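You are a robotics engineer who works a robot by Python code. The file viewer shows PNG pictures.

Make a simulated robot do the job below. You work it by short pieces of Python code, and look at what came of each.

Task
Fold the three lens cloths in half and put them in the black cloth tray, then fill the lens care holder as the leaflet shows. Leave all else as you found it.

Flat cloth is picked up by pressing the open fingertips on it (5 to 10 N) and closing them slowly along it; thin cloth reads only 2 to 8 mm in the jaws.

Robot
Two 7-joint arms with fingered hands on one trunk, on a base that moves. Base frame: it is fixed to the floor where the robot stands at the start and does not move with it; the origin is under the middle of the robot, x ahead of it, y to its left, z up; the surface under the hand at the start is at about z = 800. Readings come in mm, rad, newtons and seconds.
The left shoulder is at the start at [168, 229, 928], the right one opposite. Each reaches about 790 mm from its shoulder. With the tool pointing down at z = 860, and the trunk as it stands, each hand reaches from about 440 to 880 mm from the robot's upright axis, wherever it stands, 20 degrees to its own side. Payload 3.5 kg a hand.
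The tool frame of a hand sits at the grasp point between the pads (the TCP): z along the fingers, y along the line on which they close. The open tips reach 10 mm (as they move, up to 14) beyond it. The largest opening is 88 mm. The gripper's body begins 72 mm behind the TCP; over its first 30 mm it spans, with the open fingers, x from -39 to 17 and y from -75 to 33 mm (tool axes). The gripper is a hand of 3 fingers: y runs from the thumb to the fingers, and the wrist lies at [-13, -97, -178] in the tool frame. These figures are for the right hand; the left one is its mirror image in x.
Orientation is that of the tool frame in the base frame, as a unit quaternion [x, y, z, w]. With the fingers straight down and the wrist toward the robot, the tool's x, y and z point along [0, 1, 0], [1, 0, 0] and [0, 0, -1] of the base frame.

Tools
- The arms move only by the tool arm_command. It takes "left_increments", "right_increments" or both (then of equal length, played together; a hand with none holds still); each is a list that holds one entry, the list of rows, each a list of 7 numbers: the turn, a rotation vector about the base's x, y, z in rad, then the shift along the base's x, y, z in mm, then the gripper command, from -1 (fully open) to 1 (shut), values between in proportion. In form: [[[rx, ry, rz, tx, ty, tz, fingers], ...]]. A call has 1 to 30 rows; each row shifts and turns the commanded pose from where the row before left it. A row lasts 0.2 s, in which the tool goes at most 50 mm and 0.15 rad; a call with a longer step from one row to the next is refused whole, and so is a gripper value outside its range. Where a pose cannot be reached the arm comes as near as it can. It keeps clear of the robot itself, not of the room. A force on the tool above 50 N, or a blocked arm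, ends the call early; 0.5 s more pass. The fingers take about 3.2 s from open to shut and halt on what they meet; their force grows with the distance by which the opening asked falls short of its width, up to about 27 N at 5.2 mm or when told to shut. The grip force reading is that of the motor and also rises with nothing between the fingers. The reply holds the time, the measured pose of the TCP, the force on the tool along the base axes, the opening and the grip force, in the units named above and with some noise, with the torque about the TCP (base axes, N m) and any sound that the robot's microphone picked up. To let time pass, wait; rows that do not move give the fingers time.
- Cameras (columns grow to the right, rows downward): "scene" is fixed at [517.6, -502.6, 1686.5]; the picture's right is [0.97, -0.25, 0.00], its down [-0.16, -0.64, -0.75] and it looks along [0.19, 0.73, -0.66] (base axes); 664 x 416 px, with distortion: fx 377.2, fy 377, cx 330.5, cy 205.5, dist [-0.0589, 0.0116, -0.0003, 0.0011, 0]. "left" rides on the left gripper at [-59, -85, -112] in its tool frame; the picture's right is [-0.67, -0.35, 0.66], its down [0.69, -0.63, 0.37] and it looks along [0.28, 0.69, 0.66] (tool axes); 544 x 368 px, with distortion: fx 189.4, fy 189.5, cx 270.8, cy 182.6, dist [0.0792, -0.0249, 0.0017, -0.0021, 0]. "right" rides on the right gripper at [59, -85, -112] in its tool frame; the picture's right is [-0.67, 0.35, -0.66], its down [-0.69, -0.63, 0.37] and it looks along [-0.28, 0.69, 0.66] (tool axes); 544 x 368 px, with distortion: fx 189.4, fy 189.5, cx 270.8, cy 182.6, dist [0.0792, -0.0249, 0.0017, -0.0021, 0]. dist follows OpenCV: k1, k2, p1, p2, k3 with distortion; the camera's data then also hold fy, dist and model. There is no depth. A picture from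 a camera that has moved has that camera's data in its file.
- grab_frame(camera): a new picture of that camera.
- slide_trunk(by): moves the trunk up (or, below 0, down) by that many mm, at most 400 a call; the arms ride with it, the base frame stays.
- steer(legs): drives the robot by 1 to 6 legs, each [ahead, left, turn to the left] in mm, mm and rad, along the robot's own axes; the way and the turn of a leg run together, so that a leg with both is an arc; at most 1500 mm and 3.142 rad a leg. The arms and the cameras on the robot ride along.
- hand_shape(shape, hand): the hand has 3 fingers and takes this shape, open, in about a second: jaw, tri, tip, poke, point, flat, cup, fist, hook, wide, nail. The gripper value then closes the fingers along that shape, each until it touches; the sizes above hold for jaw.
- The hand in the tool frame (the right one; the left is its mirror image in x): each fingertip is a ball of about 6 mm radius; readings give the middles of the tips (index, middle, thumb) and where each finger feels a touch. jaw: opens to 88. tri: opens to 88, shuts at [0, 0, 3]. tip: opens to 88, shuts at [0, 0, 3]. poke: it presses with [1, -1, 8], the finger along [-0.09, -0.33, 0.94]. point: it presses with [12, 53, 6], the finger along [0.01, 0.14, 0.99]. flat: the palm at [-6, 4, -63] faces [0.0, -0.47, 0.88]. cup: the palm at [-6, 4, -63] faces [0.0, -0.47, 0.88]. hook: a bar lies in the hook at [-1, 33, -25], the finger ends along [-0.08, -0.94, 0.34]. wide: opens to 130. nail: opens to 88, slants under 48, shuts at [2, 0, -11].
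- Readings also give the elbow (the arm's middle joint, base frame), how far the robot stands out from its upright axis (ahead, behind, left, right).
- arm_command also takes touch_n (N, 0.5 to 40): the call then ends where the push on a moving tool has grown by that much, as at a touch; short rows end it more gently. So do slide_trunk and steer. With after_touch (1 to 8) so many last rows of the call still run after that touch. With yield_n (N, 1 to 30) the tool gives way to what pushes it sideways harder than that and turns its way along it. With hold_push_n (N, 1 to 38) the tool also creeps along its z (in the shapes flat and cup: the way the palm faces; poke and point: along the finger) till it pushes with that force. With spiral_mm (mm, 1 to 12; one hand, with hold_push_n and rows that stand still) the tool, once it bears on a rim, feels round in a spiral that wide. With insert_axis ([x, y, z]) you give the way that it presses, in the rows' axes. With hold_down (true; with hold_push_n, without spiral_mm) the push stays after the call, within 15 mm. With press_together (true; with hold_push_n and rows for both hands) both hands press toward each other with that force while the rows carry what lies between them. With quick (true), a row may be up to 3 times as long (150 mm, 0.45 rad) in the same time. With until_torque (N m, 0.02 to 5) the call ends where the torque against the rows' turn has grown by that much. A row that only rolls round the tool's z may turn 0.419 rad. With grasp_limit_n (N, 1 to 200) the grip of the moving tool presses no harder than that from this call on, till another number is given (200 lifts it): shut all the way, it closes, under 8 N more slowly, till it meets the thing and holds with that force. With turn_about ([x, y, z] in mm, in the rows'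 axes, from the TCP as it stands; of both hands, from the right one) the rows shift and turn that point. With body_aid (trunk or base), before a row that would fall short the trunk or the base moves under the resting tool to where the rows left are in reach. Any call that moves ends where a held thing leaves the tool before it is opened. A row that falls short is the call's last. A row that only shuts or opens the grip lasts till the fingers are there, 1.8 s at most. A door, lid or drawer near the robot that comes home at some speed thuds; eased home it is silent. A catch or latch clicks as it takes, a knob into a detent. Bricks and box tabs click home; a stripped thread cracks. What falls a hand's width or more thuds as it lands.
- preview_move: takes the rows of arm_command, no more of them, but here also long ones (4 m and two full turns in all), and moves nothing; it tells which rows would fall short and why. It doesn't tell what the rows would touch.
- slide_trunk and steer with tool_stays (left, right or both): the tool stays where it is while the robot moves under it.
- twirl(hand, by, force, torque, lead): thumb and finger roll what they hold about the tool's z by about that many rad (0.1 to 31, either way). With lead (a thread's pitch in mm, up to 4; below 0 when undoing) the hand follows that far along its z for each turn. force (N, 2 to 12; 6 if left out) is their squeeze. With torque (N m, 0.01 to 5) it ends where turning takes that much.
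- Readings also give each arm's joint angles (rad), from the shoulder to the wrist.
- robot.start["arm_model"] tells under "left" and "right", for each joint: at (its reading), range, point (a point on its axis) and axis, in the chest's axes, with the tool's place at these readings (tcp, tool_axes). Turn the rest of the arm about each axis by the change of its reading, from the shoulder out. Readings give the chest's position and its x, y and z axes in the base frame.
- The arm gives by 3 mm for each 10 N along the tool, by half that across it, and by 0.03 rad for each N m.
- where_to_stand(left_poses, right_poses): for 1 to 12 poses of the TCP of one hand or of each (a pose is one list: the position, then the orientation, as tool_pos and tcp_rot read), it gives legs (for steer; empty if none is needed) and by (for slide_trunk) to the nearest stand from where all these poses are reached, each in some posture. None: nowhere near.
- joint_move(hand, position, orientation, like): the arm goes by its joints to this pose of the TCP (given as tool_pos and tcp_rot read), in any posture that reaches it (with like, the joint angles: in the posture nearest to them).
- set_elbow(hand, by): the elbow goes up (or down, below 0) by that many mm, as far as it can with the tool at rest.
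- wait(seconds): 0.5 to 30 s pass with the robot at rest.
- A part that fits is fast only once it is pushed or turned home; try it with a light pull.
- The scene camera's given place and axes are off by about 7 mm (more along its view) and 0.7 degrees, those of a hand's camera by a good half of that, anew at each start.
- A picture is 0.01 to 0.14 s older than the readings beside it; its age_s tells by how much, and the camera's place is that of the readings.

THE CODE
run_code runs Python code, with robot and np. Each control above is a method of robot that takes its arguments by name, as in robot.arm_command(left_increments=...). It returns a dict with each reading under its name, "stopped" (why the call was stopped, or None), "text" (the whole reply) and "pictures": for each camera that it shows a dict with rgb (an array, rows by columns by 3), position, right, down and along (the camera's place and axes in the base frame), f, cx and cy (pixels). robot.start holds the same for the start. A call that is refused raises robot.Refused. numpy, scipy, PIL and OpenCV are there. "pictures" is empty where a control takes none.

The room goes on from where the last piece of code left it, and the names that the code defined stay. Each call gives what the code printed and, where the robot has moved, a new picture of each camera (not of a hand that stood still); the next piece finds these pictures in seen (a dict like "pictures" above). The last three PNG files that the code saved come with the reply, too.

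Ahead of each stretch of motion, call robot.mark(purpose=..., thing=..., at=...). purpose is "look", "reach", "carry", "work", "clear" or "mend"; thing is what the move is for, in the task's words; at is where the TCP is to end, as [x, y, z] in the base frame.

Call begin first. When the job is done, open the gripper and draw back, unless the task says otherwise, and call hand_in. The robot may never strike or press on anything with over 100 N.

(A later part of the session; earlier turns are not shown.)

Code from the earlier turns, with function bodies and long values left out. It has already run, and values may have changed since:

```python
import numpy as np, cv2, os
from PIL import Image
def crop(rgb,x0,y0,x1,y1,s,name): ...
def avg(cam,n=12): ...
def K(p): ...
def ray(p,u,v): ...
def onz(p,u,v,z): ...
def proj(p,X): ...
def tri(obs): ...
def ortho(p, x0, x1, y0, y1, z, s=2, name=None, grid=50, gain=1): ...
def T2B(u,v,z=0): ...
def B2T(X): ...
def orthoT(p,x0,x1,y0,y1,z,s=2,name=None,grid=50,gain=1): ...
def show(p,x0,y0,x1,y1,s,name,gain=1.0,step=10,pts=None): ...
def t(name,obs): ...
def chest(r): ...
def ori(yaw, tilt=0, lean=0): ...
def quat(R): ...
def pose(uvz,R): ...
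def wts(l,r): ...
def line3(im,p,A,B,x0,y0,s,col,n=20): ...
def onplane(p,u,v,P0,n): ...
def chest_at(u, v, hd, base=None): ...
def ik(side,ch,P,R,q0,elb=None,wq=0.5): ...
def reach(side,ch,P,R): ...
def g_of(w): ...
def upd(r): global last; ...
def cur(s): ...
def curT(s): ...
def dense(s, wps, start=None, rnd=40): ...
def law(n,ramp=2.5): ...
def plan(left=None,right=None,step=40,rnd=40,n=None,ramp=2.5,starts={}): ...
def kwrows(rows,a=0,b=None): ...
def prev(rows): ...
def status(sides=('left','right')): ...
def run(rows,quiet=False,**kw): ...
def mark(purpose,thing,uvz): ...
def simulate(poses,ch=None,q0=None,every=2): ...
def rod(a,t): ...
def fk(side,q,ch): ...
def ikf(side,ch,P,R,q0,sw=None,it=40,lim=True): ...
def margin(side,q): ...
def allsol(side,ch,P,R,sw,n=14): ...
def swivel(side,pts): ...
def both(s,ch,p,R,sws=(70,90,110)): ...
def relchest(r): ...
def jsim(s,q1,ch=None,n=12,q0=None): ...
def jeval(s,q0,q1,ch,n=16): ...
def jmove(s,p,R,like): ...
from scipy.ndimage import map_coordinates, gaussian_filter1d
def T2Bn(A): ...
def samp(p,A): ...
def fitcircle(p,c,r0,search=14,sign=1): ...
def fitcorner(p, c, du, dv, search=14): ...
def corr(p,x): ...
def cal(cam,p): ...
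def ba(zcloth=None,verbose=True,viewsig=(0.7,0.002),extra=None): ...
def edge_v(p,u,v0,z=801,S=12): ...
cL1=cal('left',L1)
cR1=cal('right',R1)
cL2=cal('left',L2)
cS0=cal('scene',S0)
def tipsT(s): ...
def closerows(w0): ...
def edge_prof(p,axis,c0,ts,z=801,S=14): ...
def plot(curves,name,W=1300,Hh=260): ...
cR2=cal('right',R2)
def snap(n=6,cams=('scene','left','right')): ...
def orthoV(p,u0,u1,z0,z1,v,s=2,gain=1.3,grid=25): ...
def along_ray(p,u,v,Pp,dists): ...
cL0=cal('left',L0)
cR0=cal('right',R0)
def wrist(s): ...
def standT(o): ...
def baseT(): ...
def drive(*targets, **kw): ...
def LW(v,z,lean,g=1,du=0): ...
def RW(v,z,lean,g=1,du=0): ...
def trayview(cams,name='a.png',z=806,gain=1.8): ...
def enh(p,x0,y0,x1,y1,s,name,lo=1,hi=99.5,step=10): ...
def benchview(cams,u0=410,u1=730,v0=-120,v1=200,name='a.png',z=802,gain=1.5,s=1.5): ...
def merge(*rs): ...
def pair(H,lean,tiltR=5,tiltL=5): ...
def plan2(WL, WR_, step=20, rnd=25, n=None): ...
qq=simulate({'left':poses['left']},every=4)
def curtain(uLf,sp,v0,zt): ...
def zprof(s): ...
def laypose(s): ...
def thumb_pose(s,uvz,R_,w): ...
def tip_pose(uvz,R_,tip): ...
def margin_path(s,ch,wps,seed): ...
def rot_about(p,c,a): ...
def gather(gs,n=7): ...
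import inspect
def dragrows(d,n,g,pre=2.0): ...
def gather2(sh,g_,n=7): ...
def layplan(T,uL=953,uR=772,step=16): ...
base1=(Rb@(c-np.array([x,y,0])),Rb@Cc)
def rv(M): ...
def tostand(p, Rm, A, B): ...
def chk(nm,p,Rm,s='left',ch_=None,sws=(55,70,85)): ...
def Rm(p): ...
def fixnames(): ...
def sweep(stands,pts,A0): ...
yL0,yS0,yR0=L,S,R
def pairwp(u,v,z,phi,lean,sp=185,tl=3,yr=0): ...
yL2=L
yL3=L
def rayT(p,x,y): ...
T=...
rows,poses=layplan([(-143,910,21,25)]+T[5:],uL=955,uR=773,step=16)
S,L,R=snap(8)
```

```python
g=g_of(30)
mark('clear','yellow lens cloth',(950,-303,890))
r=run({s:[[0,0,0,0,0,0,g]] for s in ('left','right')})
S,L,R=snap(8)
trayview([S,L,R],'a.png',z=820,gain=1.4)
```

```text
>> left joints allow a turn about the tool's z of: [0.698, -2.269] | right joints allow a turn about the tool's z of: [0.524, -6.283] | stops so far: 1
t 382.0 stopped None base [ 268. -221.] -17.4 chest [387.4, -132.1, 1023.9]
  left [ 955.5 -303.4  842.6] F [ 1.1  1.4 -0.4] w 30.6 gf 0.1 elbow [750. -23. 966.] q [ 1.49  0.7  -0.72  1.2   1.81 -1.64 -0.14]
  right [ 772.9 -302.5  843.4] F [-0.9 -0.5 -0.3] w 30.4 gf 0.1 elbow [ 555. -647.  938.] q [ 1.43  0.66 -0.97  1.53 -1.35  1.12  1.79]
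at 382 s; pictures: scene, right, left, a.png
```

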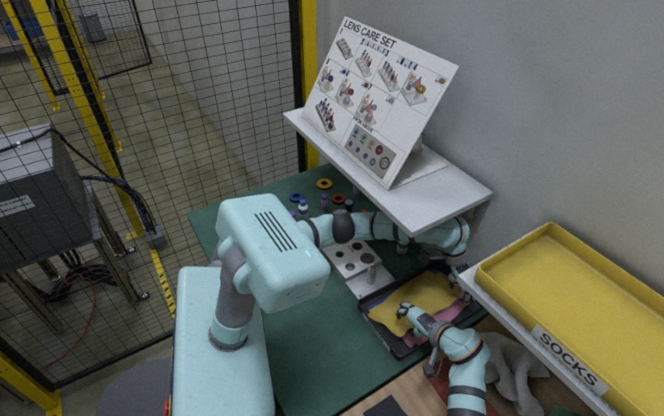

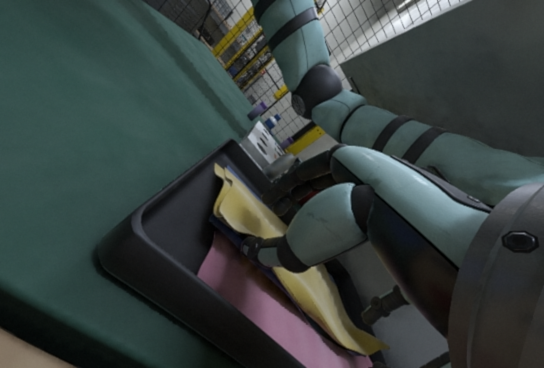

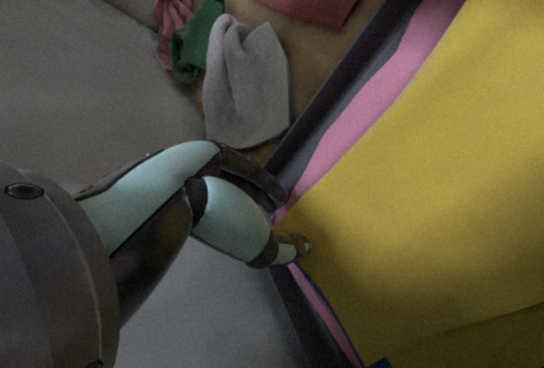

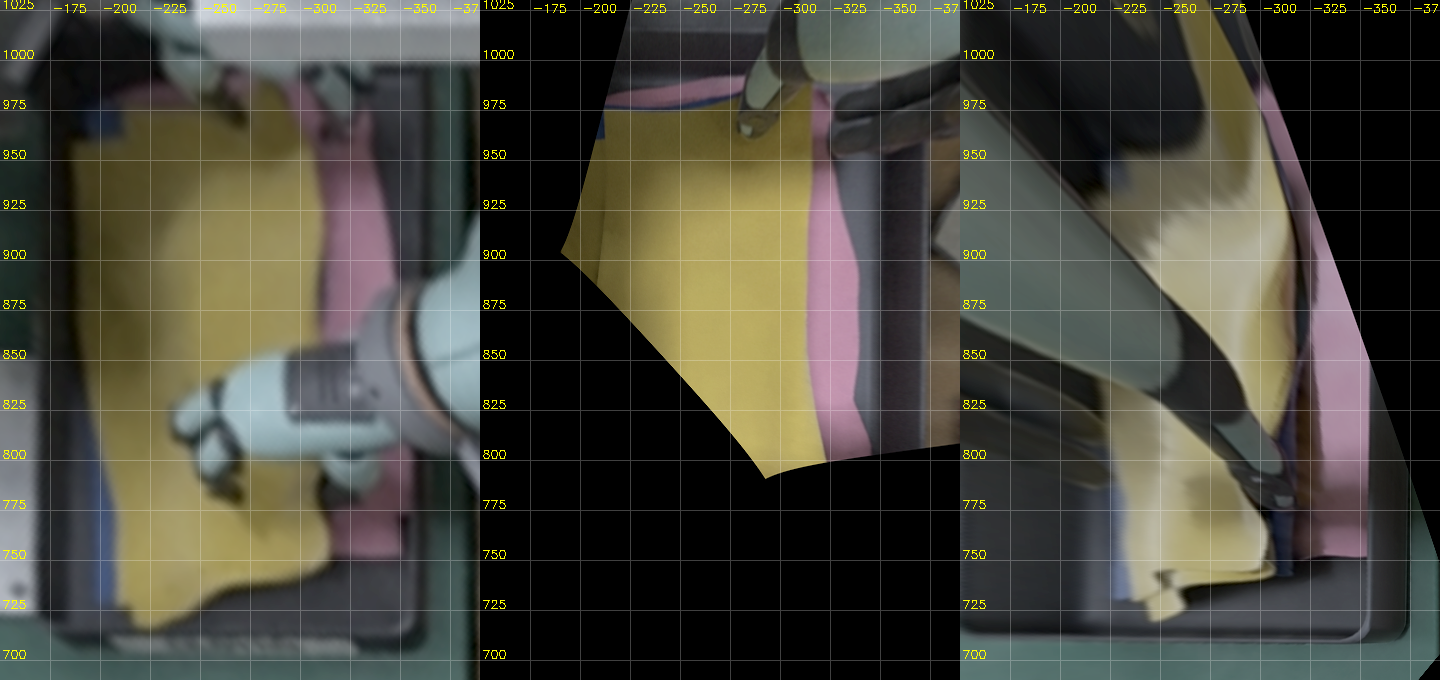

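```python
show(yL0,190,220,400,368,6,'a.png',1.6)
show(cS0,275,165,425,265,9,'b.png',1.5)
Image.fromarray(np.clip(np.vstack([np.hstack([p['rgb'] for p in (cL0,cL1,cL2)]),np.hstack([p['rgb'] for p in (cR0,cR1,cR2)])])*1.4,0,255).astype(np.uint8)).save('c.png')
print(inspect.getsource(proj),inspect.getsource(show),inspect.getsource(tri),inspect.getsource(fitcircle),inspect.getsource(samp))
```

```text
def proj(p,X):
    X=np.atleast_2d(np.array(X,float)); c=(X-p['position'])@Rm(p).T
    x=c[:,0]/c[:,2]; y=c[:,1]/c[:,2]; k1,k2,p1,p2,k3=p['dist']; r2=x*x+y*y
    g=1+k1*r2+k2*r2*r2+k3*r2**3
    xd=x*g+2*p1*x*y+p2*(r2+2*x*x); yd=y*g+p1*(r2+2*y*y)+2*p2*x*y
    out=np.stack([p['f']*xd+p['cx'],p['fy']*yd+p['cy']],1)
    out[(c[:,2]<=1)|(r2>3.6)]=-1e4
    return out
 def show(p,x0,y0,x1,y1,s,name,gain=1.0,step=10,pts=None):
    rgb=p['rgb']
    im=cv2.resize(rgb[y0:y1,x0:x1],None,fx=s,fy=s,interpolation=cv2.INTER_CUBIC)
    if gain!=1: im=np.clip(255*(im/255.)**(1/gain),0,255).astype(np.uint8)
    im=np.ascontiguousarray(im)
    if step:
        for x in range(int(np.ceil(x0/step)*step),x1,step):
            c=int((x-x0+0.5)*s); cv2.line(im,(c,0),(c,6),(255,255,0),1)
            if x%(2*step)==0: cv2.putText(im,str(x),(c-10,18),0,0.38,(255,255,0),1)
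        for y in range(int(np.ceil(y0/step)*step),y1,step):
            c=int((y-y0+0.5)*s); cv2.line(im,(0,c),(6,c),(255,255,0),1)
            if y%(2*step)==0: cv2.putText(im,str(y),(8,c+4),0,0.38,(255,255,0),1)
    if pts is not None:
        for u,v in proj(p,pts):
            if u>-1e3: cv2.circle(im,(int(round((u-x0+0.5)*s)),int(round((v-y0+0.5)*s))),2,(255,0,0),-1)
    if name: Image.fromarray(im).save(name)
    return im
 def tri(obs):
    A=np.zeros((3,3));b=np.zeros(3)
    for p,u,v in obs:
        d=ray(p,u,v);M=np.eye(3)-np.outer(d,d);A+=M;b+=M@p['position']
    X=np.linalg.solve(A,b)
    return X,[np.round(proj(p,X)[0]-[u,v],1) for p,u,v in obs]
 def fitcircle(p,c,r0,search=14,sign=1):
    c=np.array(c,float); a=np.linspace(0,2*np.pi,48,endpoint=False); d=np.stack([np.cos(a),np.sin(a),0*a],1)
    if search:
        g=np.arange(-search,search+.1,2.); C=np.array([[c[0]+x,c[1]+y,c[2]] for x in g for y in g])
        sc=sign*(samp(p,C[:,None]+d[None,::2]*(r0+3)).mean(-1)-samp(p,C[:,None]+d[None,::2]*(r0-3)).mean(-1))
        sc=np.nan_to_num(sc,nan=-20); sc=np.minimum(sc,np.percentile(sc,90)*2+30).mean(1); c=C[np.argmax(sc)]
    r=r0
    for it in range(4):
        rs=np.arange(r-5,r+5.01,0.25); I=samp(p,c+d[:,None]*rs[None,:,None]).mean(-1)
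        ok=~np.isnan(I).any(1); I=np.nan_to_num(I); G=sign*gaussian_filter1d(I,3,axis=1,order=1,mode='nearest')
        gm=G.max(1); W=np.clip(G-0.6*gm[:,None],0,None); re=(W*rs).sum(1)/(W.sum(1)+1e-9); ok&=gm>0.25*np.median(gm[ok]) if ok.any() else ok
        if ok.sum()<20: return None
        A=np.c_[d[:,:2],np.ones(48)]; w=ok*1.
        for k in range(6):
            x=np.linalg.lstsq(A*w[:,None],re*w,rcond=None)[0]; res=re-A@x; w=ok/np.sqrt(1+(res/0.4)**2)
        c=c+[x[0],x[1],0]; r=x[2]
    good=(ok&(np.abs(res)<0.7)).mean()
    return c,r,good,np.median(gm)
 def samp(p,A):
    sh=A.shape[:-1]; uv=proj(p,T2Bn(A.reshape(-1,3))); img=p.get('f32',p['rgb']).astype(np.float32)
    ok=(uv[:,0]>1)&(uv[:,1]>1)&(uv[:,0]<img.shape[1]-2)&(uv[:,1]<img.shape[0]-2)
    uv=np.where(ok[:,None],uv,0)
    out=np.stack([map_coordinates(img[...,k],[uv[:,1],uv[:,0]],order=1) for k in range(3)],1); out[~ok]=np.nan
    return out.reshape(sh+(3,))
at 382 s; pictures: a.png, b.png, c.png
```

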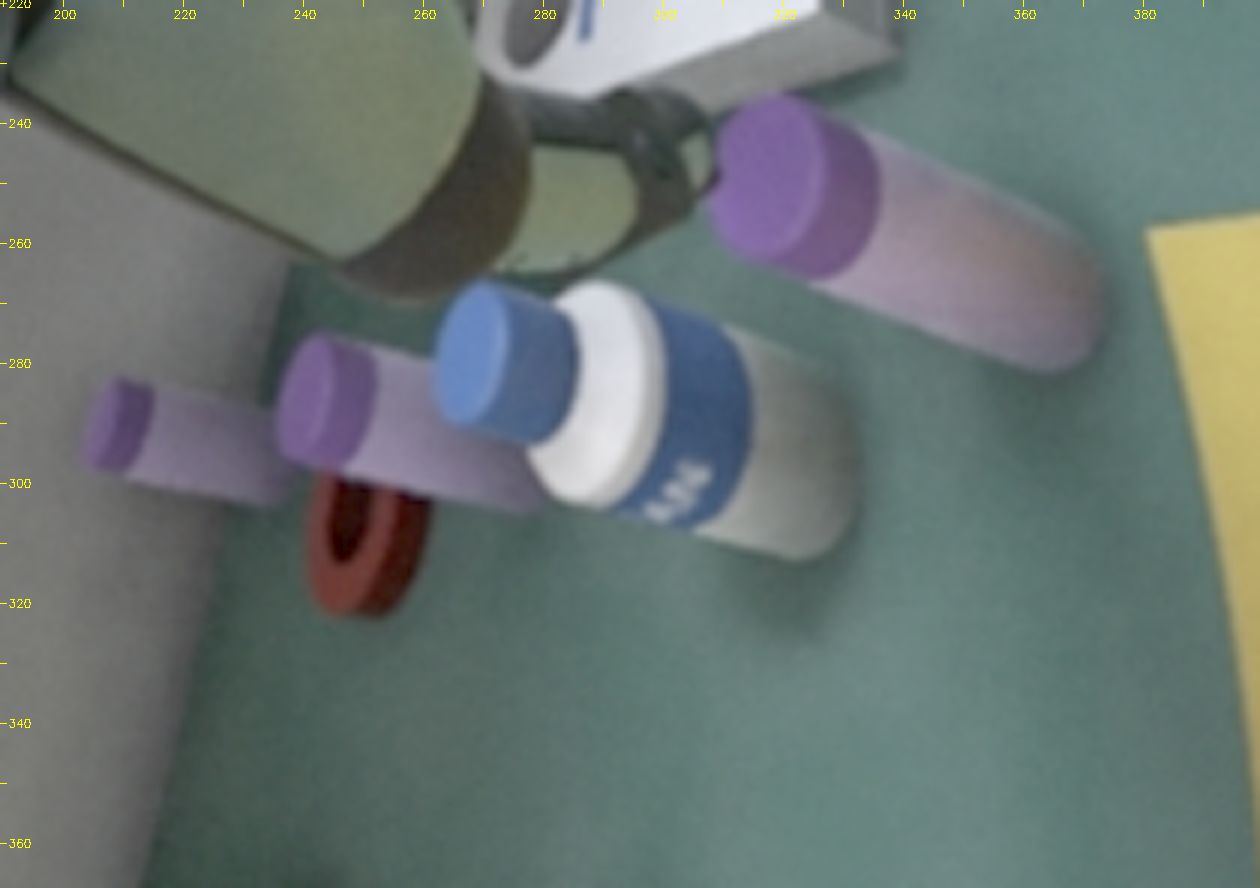

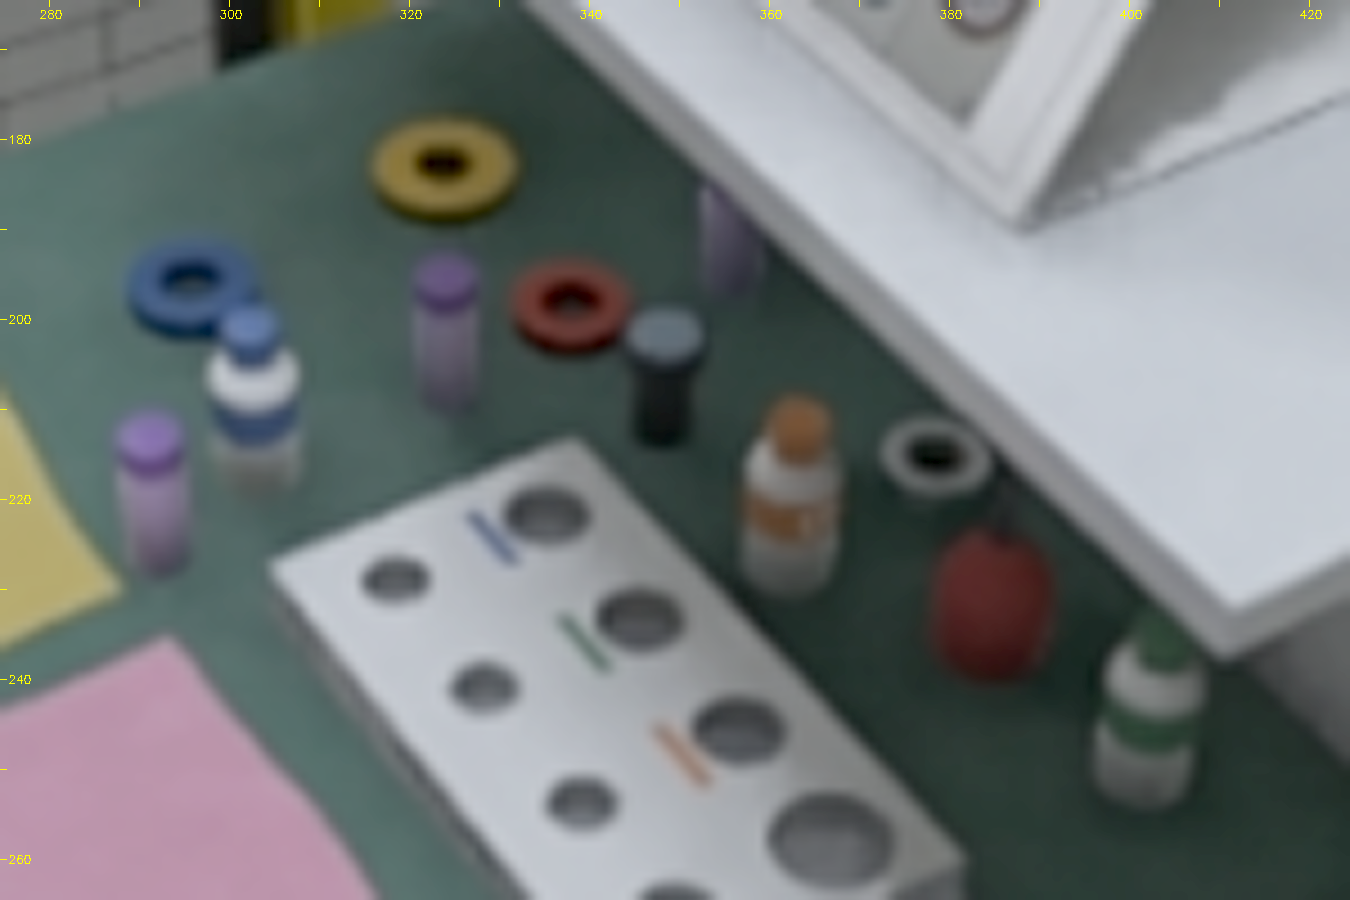

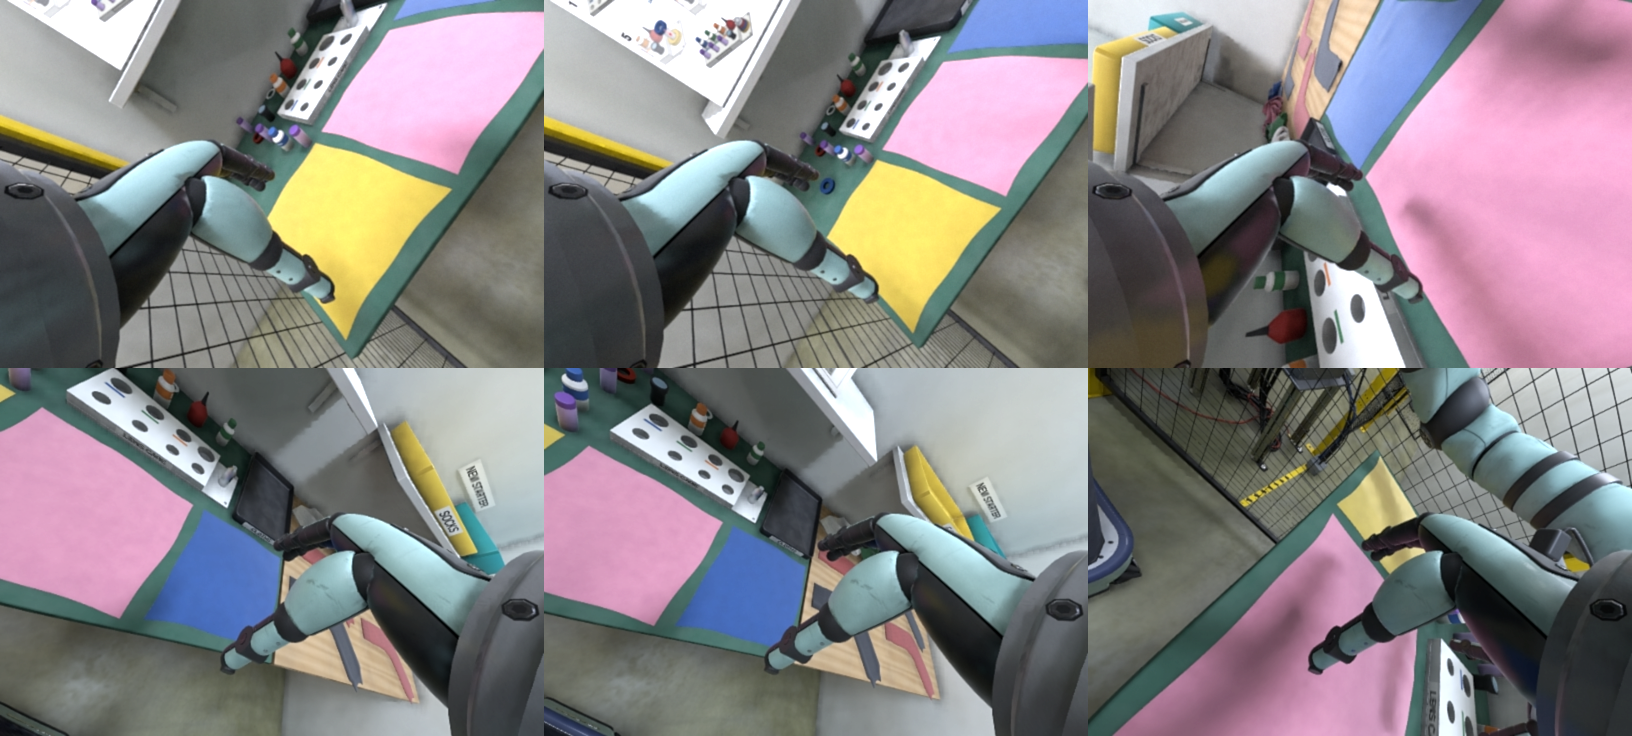

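```python
for nm,obs in [('vA',[(cS0,291.0,213.0),(yL0,316.3,248.8)]),('blue',[(cS0,302.0,200.6),(yL0,268,278.3)]),('vB',[(cS0,323.9,194.8),(yL0,240.6,285)])]:
    X,e=tri(obs); print(nm,np.round(B2T(X),1),e)
show(cR1,0,0,240,120,6,'a.png',1.5)
show(cL2,140,255,250,368,8,'b.png',1.8)
show(yL3,240,250,340,368,8,'c.png',1.8)
```

```text
vA [705.8 194.  862.9] [array([ 0.1, -0.2]), array([ 0.7, -0.2])]
blue [758.3 216.6 875.2] [array([ 0., -0.]), array([ 0.1, -0. ])]
vB [841.9 216.6 863.2] [array([-0. ,  0.3]), array([-0.7,  0.3])]
at 382 s; pictures: a.png, b.png, c.png
```

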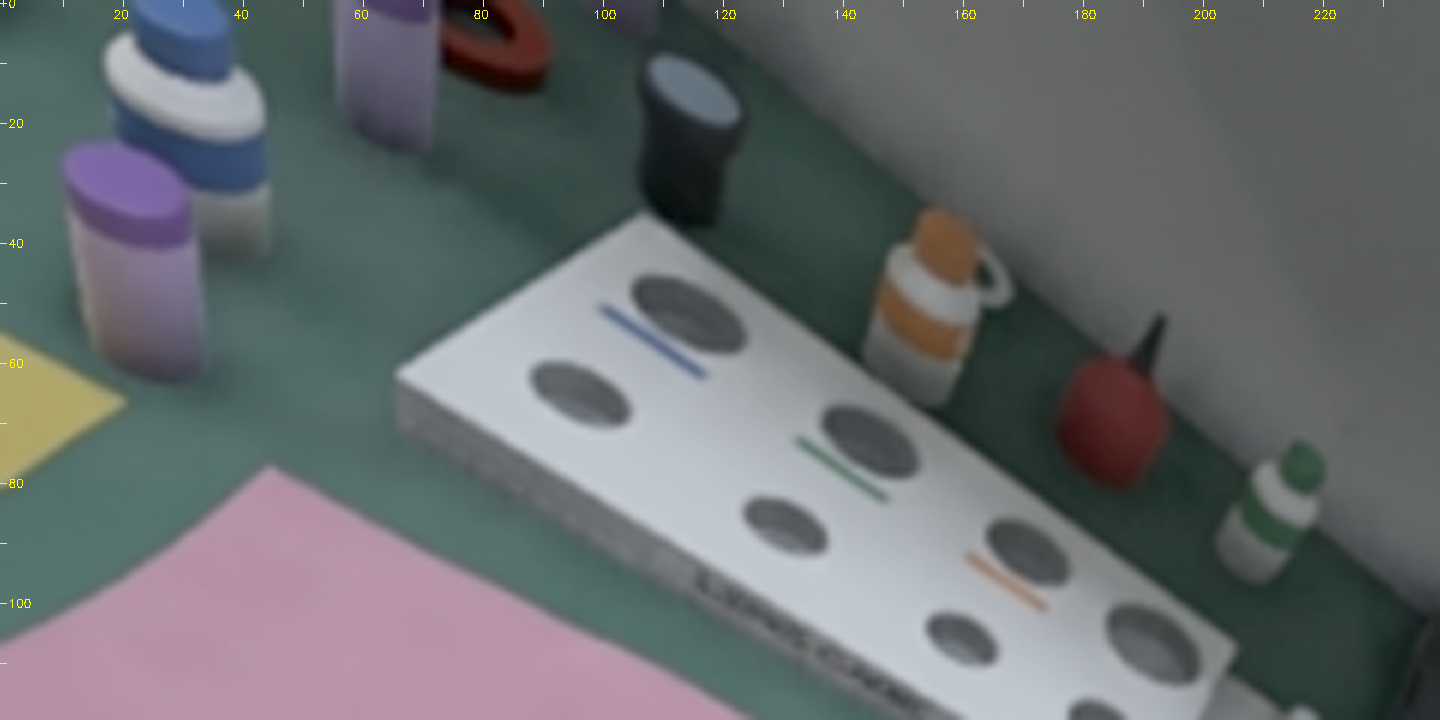

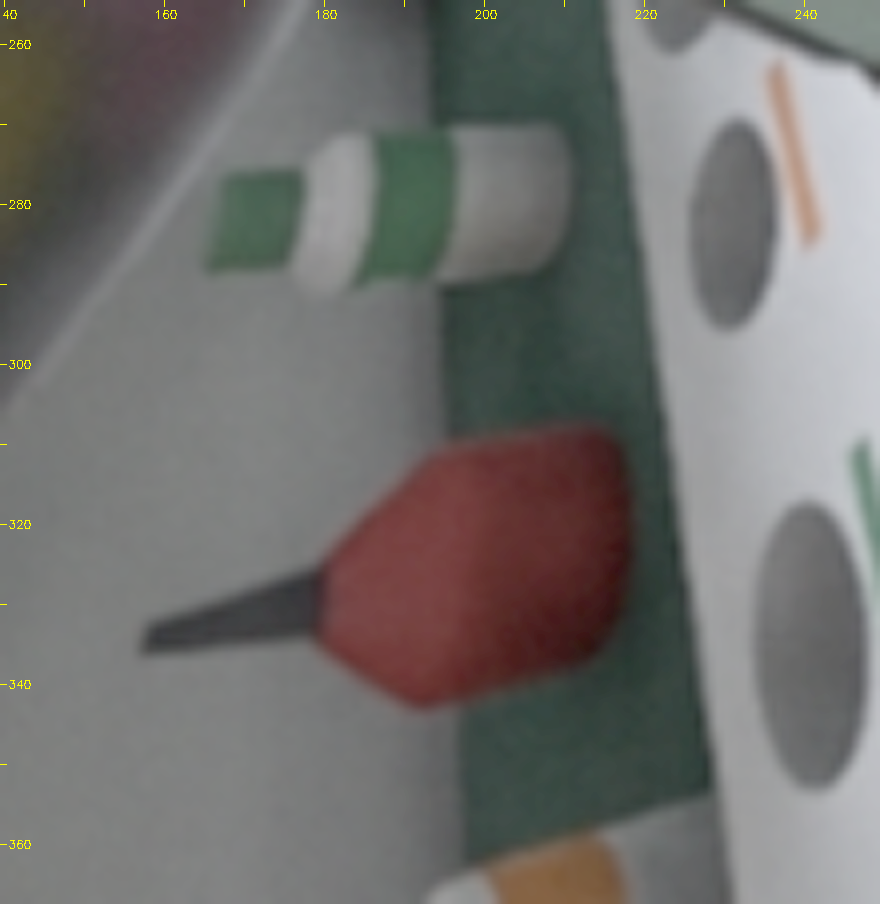

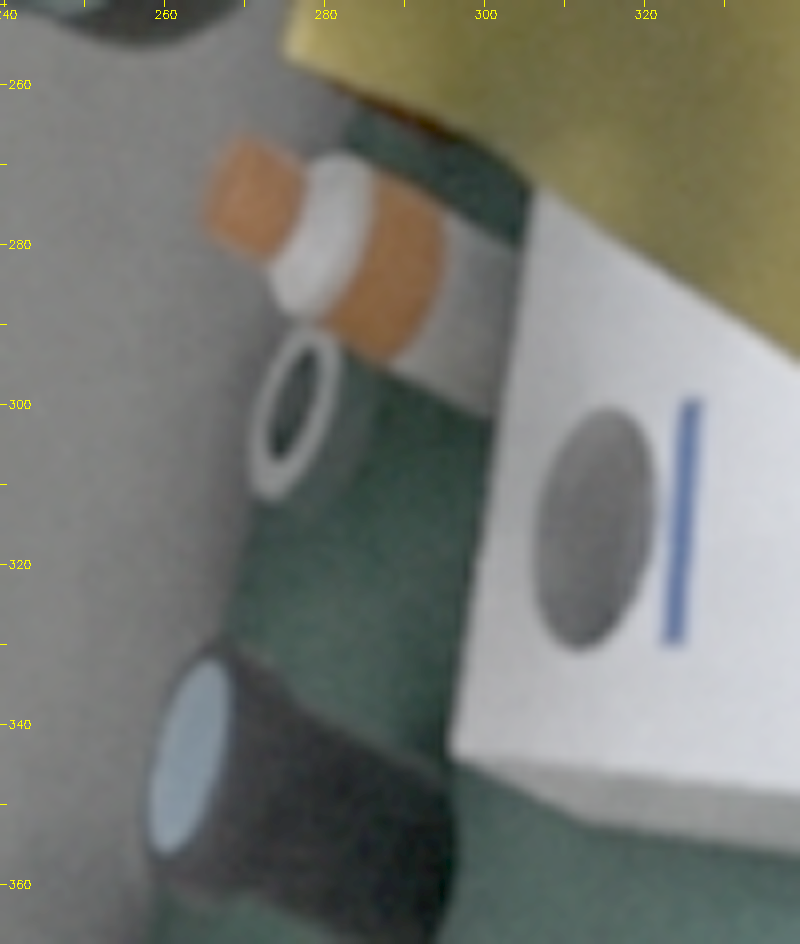

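```python
def bbax(p,c):
    o=B2T(p['position']); d=np.array([c[0]-o[0],c[1]-o[1],0.]); d/=np.linalg.norm(d); return np.array([d[1],-d[0],0.]),d   # right, ahead
def bill(p,c,z0=785,z1=905,W=30,s=4,gain=1.7,lab=''):
    e,d=bbax(p,c); ss=np.arange(-W,W,1/s)+0.5/s; zz=np.arange(z1,z0,-1/s)-0.5/s
    A=np.array([c[0],c[1],0.])+ss[None,:,None]*e+zz[:,None,None]*np.array([0,0,1.])
    im=np.nan_to_num(samp(p,A)); im=np.ascontiguousarray(np.clip(255*(im/255)**(1/gain),0,255).astype(np.uint8))
    for z in range(int(np.ceil(z0/10)*10),int(z1),10):
        y=int((z1-z)*s); cv2.line(im,(0,y),(8,y),(255,255,0),1); cv2.line(im,(W*s-3,y),(W*s+3,y),(255,255,0),1); cv2.putText(im,str(z),(9,y+4),0,0.33,(255,255,0),1)
    for x in range(-20,21,10):
        for z in range(int(np.ceil(z0/10)*10),int(z1),10): cv2.circle(im,(int((x+W)*s),int((z1-z)*s)),1,(255,0,0),-1)
    cv2.putText(im,lab,(40,12),0,0.45,(0,255,255),1)
    return im
IT=dict(blue=(758.3,216.6),vA=(705.8,194),vB=(841.9,216.6),vC=(972,212),green=(945,-72),orange=(903,72),blower=(940,3),loupe=(900,155))
V_=dict(cS0=cS0,cR0=cR0,cR1=cR1,cL1=cL1,cL2=cL2,yL0=yL0,yL3=yL3,yL2=yL2)
def bills(lst,name,**kw): Image.fromarray(np.hstack([bill(V_[v] if isinstance(v,str) else v,IT[n],lab=n+' '+(v if isinstance(v,str) else ''),**kw) for n,v in lst])).save(name)
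bills([('blue','yL0'),('blue','cS0'),('vA','yL0'),('vA','cR1'),('vB','yL0'),('vC','yL0'),('vC','cS0')],'a.png')
bills([('green','cL2'),('green','cS0'),('green','cR1'),('blower','cL2'),('blower','cS0'),('blower','cR1')],'b.png')
bills([('orange','yL3'),('orange','cS0'),('orange','cR1'),('loupe','yL3'),('loupe','cS0'),('loupe','cR1')],'c.png')
```

```text
at 382 s; pictures: a.png, b.png, c.png
```

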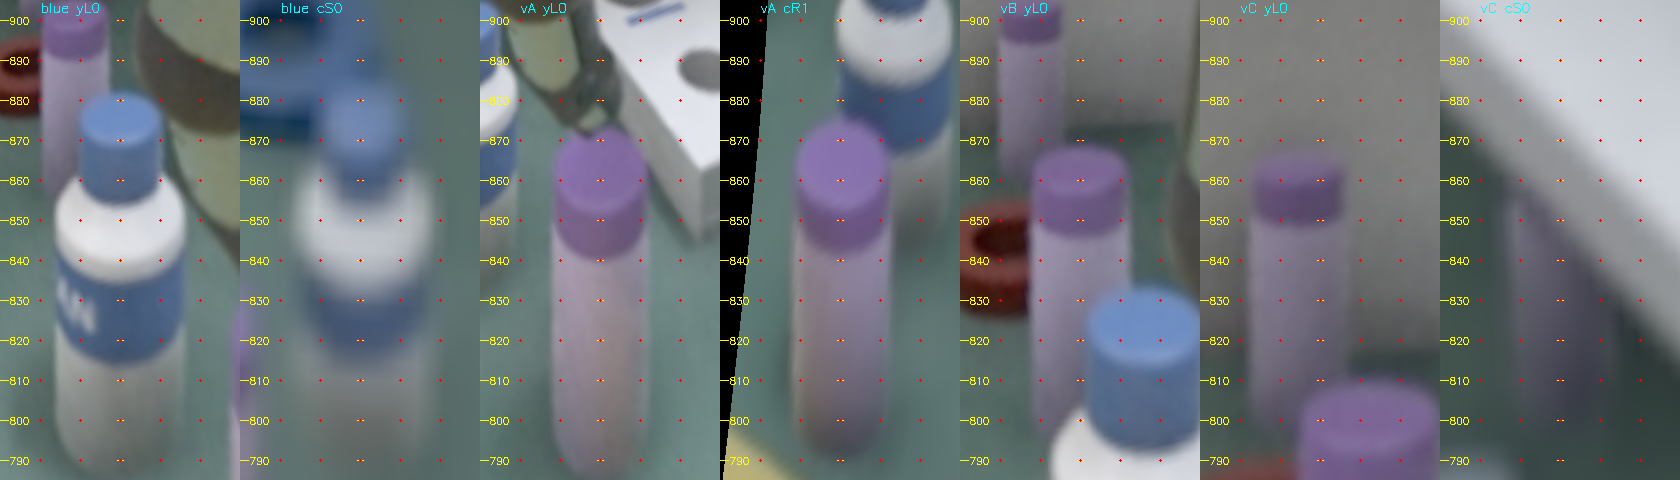

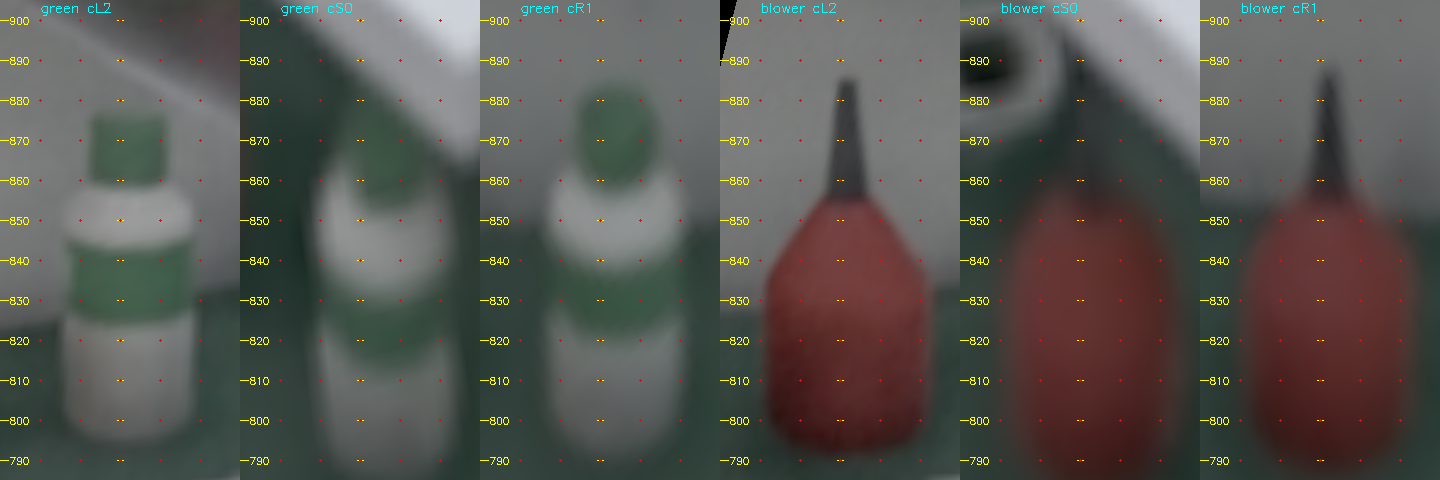

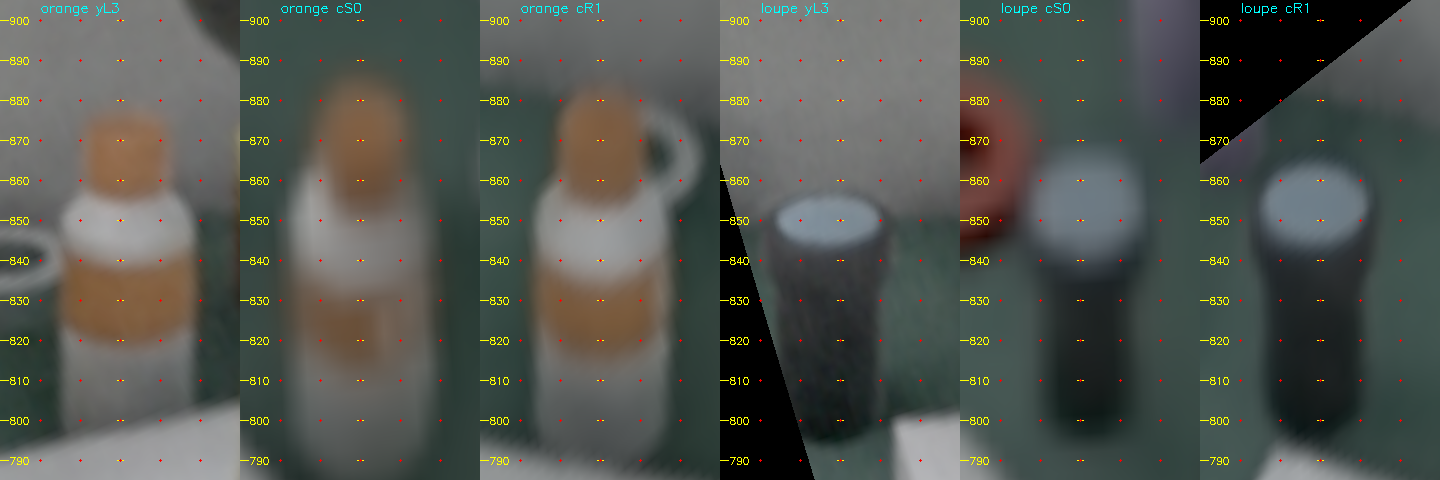

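```python
def offs(p,c,z0,z1,r,win=4.5):
    e,d=bbax(p,c); ss=np.arange(-r-9,r+9,0.2); zz=np.linspace(z0,z1,8)
    A=np.array([c[0],c[1],0.])+ss[None,:,None]*e+zz[:,None,None]*np.array([0,0,1.])
    I=np.nanmean(samp(p,A),0); G=np.linalg.norm(gaussian_filter1d(I,3,axis=0,order=1,mode='nearest'),axis=1); out=[]
    for sg in (-1,1):
        m=np.abs(ss-sg*r)<win; g_=G*m; W=np.clip(g_-0.6*g_.max(),0,None); out.append((W*ss).sum()/W.sum())
    return (out[0]+out[1])/2,(out[1]-out[0])/2,e
def locate(n,obs,it=3):
    c=np.array(IT[n],float)
    for _ in range(it):
        A=[];b=[];rr=[]
        for v,z0,z1,r,w in obs:
            o,r_,e=offs(V_[v] if isinstance(v,str) else v,c,z0,z1,r); A.append(e[:2]*w); b.append(o*w); rr.append((round(o,1),round(r_,1)))
        x=np.linalg.lstsq(np.r_[np.array(A),0.05*np.eye(2)],np.r_[b,0,0],rcond=None)[0]; c=c+x
    print(n,np.round(c,1),rr); IT[n]=tuple(c); return c
locate('blue',[('yL0',820,848,16,1),('cS0',820,850,16,.6)])
locate('vA',[('yL0',810,850,12,1),('cS0',820,855,12,.6),('cR1',805,840,12,1)])
locate('vB',[('yL0',835,855,12,1),('cS0',820,855,12,.6),('cR1',805,835,12,1)])
IT['green']=(946,-74.5); locate('green',[('cL2',805,822,16,1),('cS0',820,848,16,.6),('cR1',810,848,16,.7)])
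IT['blower']=(942,1); locate('blower',[('cL2',805,832,20.5,1),('cS0',805,832,20.5,.6),('cR1',805,832,20.5,.7)])
IT['orange']=(902,70); locate('orange',[('yL3',805,830,16,1),('cS0',815,848,16,.6),('cR1',810,848,16,.7)])
IT['loupe']=(897,154); locate('loupe',[('yL3',805,830,13,1),('cS0',805,830,12,.6),('cR1',805,830,13,.7)])
H=dict(blue=(827.1,118.1),green=(827.5,56.3),orange=(827.8,-5.5),blower=(826.2,-62.2),v1=(763.4,117.7),v2=(763.8,55.8),v3=(764.1,-6.0),loupe=(764.4,-62.8),peg=(797,-121))
keys=[((758,217,867),-45,30),((946,-74,897),-45,30),((706,194,857),-45,30),((972,212,890),-45,30),((827,118,900),-45,30),((764,-63,850),-45,30),((720,100,890),-45,30),((915,337,809),-35,3),((786,325,809),-35,3),((983,85,809),-80,12),((797,-121,880),-35,3),((797,-121,812),-35,3)]
for B in [(160,-80,-17.4),(200,-110,-17.4),(150,-40,-17.4),(200,-120,0)]:
    ch=chest_at(*B,base1); print(B)
    for p,ps,ta in keys:
        out=[]
        for sw in (50,70,90):
            q,e,pts=ikf('left',ch,T2B(*p),ori(ps,ta,0),np.array([1.1,1.0,-0.5,1.4,2.0,-1.3,-0.2]),sw,it=100,lim=False)
            out.append('sw%d%s m%.2f elb%s'%(sw,'!' if e>1 else '',margin('left',q),np.round(B2T(pts[3])).astype(int)))
            if sw==70: qq=q
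        print('  ',p,' | '.join(out),np.round(qq,1))
```

```text
blue [759.6 216.2] [(np.float64(-0.0), np.float64(16.0)), (np.float64(0.0), np.float64(15.0))]
vA [705.6 193.7] [(np.float64(-0.1), np.float64(12.2)), (np.float64(-0.4), np.float64(12.6)), (np.float64(0.2), np.float64(12.2))]
vB [842.  216.4] [(np.float64(0.0), np.float64(12.4)), (np.float64(0.1), np.float64(12.2)), (np.float64(-0.1), np.float64(12.3))]
green [949.  -76.2] [(np.float64(0.1), np.float64(16.2)), (np.float64(0.1), np.float64(15.9)), (np.float64(-0.1), np.float64(16.4))]
blower [9.417e+02 5.000e-01] [(np.float64(0.2), np.float64(20.9)), (np.float64(0.3), np.float64(21.0)), (np.float64(-0.5), np.float64(20.9))]
orange [902.   70.6] [(np.float64(0.2), np.float64(16.4)), (np.float64(0.5), np.float64(16.8)), (np.float64(-0.6), np.float64(16.3))]
code198:4: RuntimeWarning: Mean of empty slice
  I=np.nanmean(samp(p,A),0); G=np.linalg.norm(gaussian_filter1d(I,3,axis=0,order=1,mode='nearest'),axis=1); out=[]
Traceback (most recent call last):
  File "code198", line 22, in <module>
    IT['loupe']=(897,154); locate('loupe',[('yL3',805,830,13,1),('cS0',805,830,12,.6),('cR1',805,830,13,.7)])
                           ~~~~~~^^^^^^^^^^^^^^^^^^^^^^^^^^^^^^^^^^^^^^^^^^^^^^^^^^^^^^^^^^^^^^^^^^^^^^^^^^^^
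  File "code198", line 14, in locate
    x=np.linalg.lstsq(np.r_[np.array(A),0.05*np.eye(2)],np.r_[b,0,0],rcond=None)[0]; c=c+x
      ~~~~~~~~~~~~~~~^^^^^^^^^^^^^^^^^^^^^^^^^^^^^^^^^^^^^^^^^^^^^^^^^^^^^^^^^^^
numpy.linalg.LinAlgError: SVD did not converge in Linear Least Squares
at 382 s; pictures: none, as the robot has not moved
```

```python
np.set_printoptions(suppress=True)
X,e=tri([(cS0,348.2,201.5),(yL3,263,344),(cR1,114.7,14.3)]); print('loupe top',np.round(B2T(X),1),e); IT['loupe']=tuple(B2T(X)[:2])
H=dict(blue=(827.1,118.1),green=(827.5,56.3),orange=(827.8,-5.5),blower=(826.2,-62.2),v1=(763.4,117.7),v2=(763.8,55.8),v3=(764.1,-6.0),loupe=(764.4,-62.8),peg=(797,-121))
keys=[((758,217,867),-45,30),((949,-76,897),-45,30),((706,194,857),-45,30),((972,212,890),-45,30),((827,118,900),-45,30),((764,-63,850),-45,30),((720,100,890),-45,30),((915,337,809),-35,3),((786,325,809),-35,3),((983,85,809),-80,12),((797,-121,880),-35,3),((797,-121,812),-35,3)]
for B in [(160,-80,-17.4),(200,-110,-17.4),(150,-40,-17.4),(200,-120,0)]:
    ch=chest_at(*B,base1); print(B)
    for p,ps,ta in keys:
        out=[]
        for sw in (50,70,90):
            q,e,pts=ikf('left',ch,T2B(*p),ori(ps,ta,0),np.array([1.1,1.0,-0.5,1.4,2.0,-1.3,-0.2]),sw,it=100,lim=False)
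            out.append('sw%d%s m%.2f elb%s'%(sw,'!' if e>1 else '',margin('left',q),np.round(B2T(pts[3])).astype(int)))
            if sw==70: qq=q
        print('  ',p,' | '.join(out),np.round(qq,1))
```

```text
loupe top [903.4 158.6 849.7] [array([-0. ,  0.1]), array([-0.8,  0.3]), array([0.2, 0.6])]
(160, -80, -17.4)
   (758, 217, 867) sw50 m0.33 elb[436 357 862] | sw70 m0.34 elb[417 396 937] | sw90 m0.36 elb[ 409  408 1022] [-0.   1.3  0.6  2.2  1.4 -1.4  0.2]
   (949, -76, 897) sw50 m1.10 elb[643 127 942] | sw70 m1.21 elb[649 153 988] | sw90 m1.20 elb[ 649  164 1043] [ 1.5  0.9 -0.8  1.3  1.2 -1.5  0.5]
   (706, 194, 857) sw50 m0.11 elb[407 357 846] | sw70 m0.12 elb[389 400 926] | sw90 m0.14 elb[ 383  414 1018] [-0.1  1.2  0.6  2.4  1.4 -1.5  0.4]
   (972, 212, 890) sw50 m1.18 elb[587 277 942] | sw70 m1.19 elb[579 301 985] | sw90 m1.10 elb[ 574  309 1036] [ 1.1  1.3 -0.4  1.2  1.5 -1.2 -0.2]
   (827, 118, 900) sw50 m0.50 elb[545 300 890] | sw70 m0.50 elb[533 340 960] | sw90 m0.49 elb[ 523  354 1039] [ 0.7  1.3 -0.1  2.   1.4 -1.6  0.5]
   (764, -63, 850) sw50 m0.37 elb[592 188 857] | sw70 m0.36 elb[614 225 931] | sw90 m0.35 elb[ 624  237 1016] [ 1.2  1.  -0.7  2.2  1.3 -2.   1.1]
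   (720, 100, 890) sw50 m0.08 elb[510 316 866] | sw70 m0.09 elb[498 362 944] | sw90 m0.09 elb[ 484  377 1034] [ 0.5  1.3  0.1  2.4  1.5 -1.8  0.8]
   (915, 337, 809) sw50 m0.70 elb[567 306 951] | sw70 m0.70 elb[561 319 974] | sw90 m0.51 elb[ 560  324 1002] [ 0.9  1.3 -0.3  0.7  2.1 -1.4 -0.5]
   (786, 325, 809) sw50 m0.97 elb[442 365 881] | sw70 m0.92 elb[426 393 937] | sw90 m0.76 elb[ 422  404 1000] [ 0.   1.3  0.5  1.5  1.9 -1.4 -0.1]
   (983, 85, 809) sw50! m-3.18 elb[ 652  148 1006] | sw70! m-0.03 elb[ 655  112 1018] | sw90! m0.16 elb[ 652  141 1006] [ 1.8  0.7  2.6  0.4 -1.1 -1.5 -1.5]
   (797, -121, 880) sw50 m0.70 elb[625 160 903] | sw70 m0.69 elb[635 197 968] | sw90 m0.68 elb[ 635  211 1043] [ 1.4  1.  -0.7  1.8  1.5 -1.7  1.2]
   (797, -121, 812) sw50 m0.70 elb[604 169 867] | sw70 m0.70 elb[624 202 931] | sw90 m0.68 elb[ 635  211 1006] [ 1.2  0.9 -0.8  1.8  1.3 -1.6  1.2]
(200, -110, -17.4)
   (758, 217, 867) sw50 m0.24 elb[429 339 858] | sw70 m0.26 elb[405 377 936] | sw90 m0.27 elb[ 395  389 1024] [-0.3  1.2  0.8  2.3  1.5 -1.4  0.1]
   (949, -76, 897) sw50 m0.95 elb[670 136 920] | sw70 m0.94 elb[676 169 977] | sw90 m0.93 elb[ 675  182 1043] [ 1.4  1.  -0.7  1.6  1.2 -1.6  0.6]
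   (706, 194, 857) sw50 m0.03 elb[393 336 844] | sw70 m0.04 elb[369 376 926] | sw90 m0.06 elb[ 361  390 1019] [-0.4  1.1  0.8  2.5  1.5 -1.4  0.2]
   (972, 212, 890) sw50 m1.12 elb[595 279 926] | sw70 m1.12 elb[583 306 976] | sw90 m0.99 elb[ 576  315 1034] [ 0.8  1.4 -0.2  1.4  1.5 -1.3 -0.2]
   (827, 118, 900) sw50 m0.36 elb[550 297 883] | sw70 m0.37 elb[533 337 956] | sw90 m0.38 elb[ 518  350 1038] [ 0.4  1.4  0.2  2.1  1.5 -1.6  0.5]
   (764, -63, 850) sw50 m0.18 elb[614 185 847] | sw70 m0.17 elb[636 225 925] | sw90 m0.15 elb[ 647  238 1015] [ 1.1  1.1 -0.6  2.3  1.3 -2.1  1.2]
   (720, 100, 890) sw50 m-0.05 elb[508 312 862] | sw70 m-0.03 elb[488 357 943] | sw90 m-0.01 elb[ 470  371 1036] [ 0.1  1.3  0.5  2.5  1.5 -1.8  0.8]
   (915, 337, 809) sw50 m0.87 elb[570 306 934] | sw70 m0.79 elb[561 321 965] | sw90 m0.52 elb[ 559  327 1000] [ 0.6  1.4 -0.   0.9  2.1 -1.4 -0.5]
   (786, 325, 809) sw50 m0.91 elb[446 346 877] | sw70 m0.87 elb[426 373 936] | sw90 m0.72 elb[ 422  384 1002] [-0.2  1.2  0.7  1.6  2.  -1.4 -0.2]
   (983, 85, 809) sw50 m0.78 elb[658 195 944] | sw70 m0.66 elb[657 211 971] | sw90 m0.38 elb[ 658  217 1003] [ 1.3  1.1 -0.6  0.8  2.2 -1.5 -0.9]
   (797, -121, 880) sw50 m0.49 elb[651 160 890] | sw70 m0.48 elb[660 201 961] | sw90 m0.47 elb[ 658  218 1043] [ 1.3  1.1 -0.6  2.   1.6 -1.8  1.3]
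   (797, -121, 812) sw50 m0.49 elb[625 171 853] | sw70 m0.48 elb[646 207 923] | sw90 m0.47 elb[ 658  218 1005] [ 1.1  1.  -0.7  2.   1.3 -1.7  1.3]
(150, -40, -17.4)
   (758, 217, 867) sw50 m0.31 elb[456 382 861] | sw70 m0.32 elb[442 423 936] | sw90 m0.33 elb[ 434  436 1021] [ 0.2  1.3  0.4  2.2  1.4 -1.5  0.4]
   (949, -76, 897) sw50 m1.01 elb[637 129 956] | sw70 m1.11 elb[644 152 996] | sw90 m1.11 elb[ 645  161 1044] [ 1.6  0.7 -0.9  1.1  1.2 -1.5  0.5]
   (706, 194, 857) sw50 m0.09 elb[433 383 846] | sw70 m0.11 elb[422 428 925] | sw90 m0.12 elb[ 417  443 1016] [ 0.1  1.3  0.4  2.4  1.4 -1.6  0.5]
   (972, 212, 890) sw50 m1.17 elb[591 296 943] | sw70 m1.18 elb[585 321 986] | sw90 m1.17 elb[ 581  329 1037] [ 1.2  1.2 -0.5  1.2  1.4 -1.2 -0.1]
   (827, 118, 900) sw50 m0.53 elb[558 314 893] | sw70 m0.53 elb[552 355 961] | sw90 m0.51 elb[ 543  369 1041] [ 0.9  1.3 -0.3  2.   1.4 -1.7  0.6]
   (764, -63, 850) sw50 m0.49 elb[595 193 864] | sw70 m0.48 elb[620 227 935] | sw90 m0.46 elb[ 630  237 1017] [ 1.3  0.9 -0.8  2.   1.2 -2.   1.2]
   (720, 100, 890) sw50 m0.12 elb[533 325 867] | sw70 m0.11 elb[528 372 945] | sw90 m0.10 elb[ 519  390 1035] [ 0.7  1.3 -0.1  2.4  1.5 -1.9  0.9]
   (915, 337, 809) sw50 m0.81 elb[560 339 940] | sw70 m0.82 elb[554 355 969] | sw90 m0.60 elb[ 553  361 1002] [ 0.9  1.3 -0.3  0.9  2.  -1.3 -0.4]
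   (786, 325, 809) sw50 m0.89 elb[444 397 875] | sw70 m0.90 elb[430 427 934] | sw90 m0.86 elb[ 427  439 1000] [ 0.1  1.3  0.4  1.6  1.9 -1.4 -0. ]
   (983, 85, 809) sw50! m-0.08 elb[ 644  114 1018] | sw70! m-0.04 elb[ 642  188 1038] | sw90! m-2.33 elb[ 643  185 1034] [ 1.7  0.7  1.6 -0.  -0.1 -1.5 -1.2]
   (797, -121, 880) sw50 m0.82 elb[623 165 912] | sw70 m0.82 elb[636 199 973] | sw90 m0.81 elb[ 637  212 1044] [ 1.5  0.9 -0.8  1.7  1.5 -1.7  1.2]
   (797, -121, 812) sw50 m0.83 elb[605 175 876] | sw70 m0.82 elb[626 204 936] | sw90 m0.81 elb[ 637  212 1007] [ 1.3  0.8 -0.8  1.7  1.3 -1.6  1.2]
(200, -120, 0)
   (758, 217, 867) sw50 m0.39 elb[432 355 866] | sw70 m0.39 elb[415 393 938] | sw90 m0.39 elb[ 407  406 1021] [ 0.6  1.3 -0.   2.1  1.4 -1.4  0.2]
   (949, -76, 897) sw50 m0.79 elb[624 116 957] | sw70 m0.92 elb[630 139 997] | sw90 m1.01 elb[ 630  148 1044] [ 1.7  0.5 -0.9  1.1  1.2 -1.4  0.4]
   (706, 194, 857) sw50 m0.17 elb[403 356 849] | sw70 m0.18 elb[388 398 927] | sw90 m0.18 elb[ 381  413 1015] [ 0.4  1.3  0.1  2.3  1.4 -1.5  0.3]
   (972, 212, 890) sw50 m1.04 elb[580 266 955] | sw70 m1.05 elb[574 288 994] | sw90 m1.06 elb[ 570  295 1039] [ 1.5  1.  -0.7  1.1  1.5 -1.2 -0.3]
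   (827, 118, 900) sw50 m0.58 elb[534 296 897] | sw70 m0.58 elb[525 335 964] | sw90 m0.56 elb[ 517  349 1043] [ 1.2  1.1 -0.5  1.9  1.4 -1.6  0.4]
   (764, -63, 850) sw50 m0.47 elb[574 188 863] | sw70 m0.46 elb[596 224 935] | sw90 m0.45 elb[ 606  236 1018] [ 1.4  0.7 -0.9  2.1  1.2 -1.9  1.1]
   (720, 100, 890) sw50 m0.15 elb[498 313 869] | sw70 m0.15 elb[489 359 947] | sw90 m0.13 elb[ 479  375 1037] [ 1.   1.2 -0.4  2.4  1.5 -1.8  0.8]
   (915, 337, 809) sw50 m0.46 elb[572 286 976] | sw70 m0.46 elb[569 294 989] | sw90 m0.45 elb[ 568  297 1005] [ 1.4  1.  -0.7  0.5  2.1 -1.4 -0.6]
   (786, 325, 809) sw50 m1.04 elb[440 363 887] | sw70 m0.92 elb[425 390 940] | sw90 m0.75 elb[ 422  401 1000] [ 0.7  1.3 -0.1  1.5  1.9 -1.4 -0.1]
   (983, 85, 809) sw50! m0.31 elb[624 101 956] | sw70! m0.17 elb[ 630  143 1005] | sw90! m0.11 elb[621 173 971] [ 1.7  0.5 -0.9  0.2  2.2 -1.4 -1.2]
   (797, -121, 880) sw50 m0.81 elb[606 157 912] | sw70 m0.80 elb[617 192 973] | sw90 m0.80 elb[ 617  205 1044] [ 1.6  0.7 -0.9  1.7  1.5 -1.7  1.1]
   (797, -121, 812) sw50 m0.82 elb[588 165 876] | sw70 m0.81 elb[606 196 937] | sw90 m0.80 elb[ 617  205 1008] [ 1.4  0.6 -0.9  1.7  1.3 -1.5  1.1]
at 382 s; pictures: none, as the robot has not moved
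```

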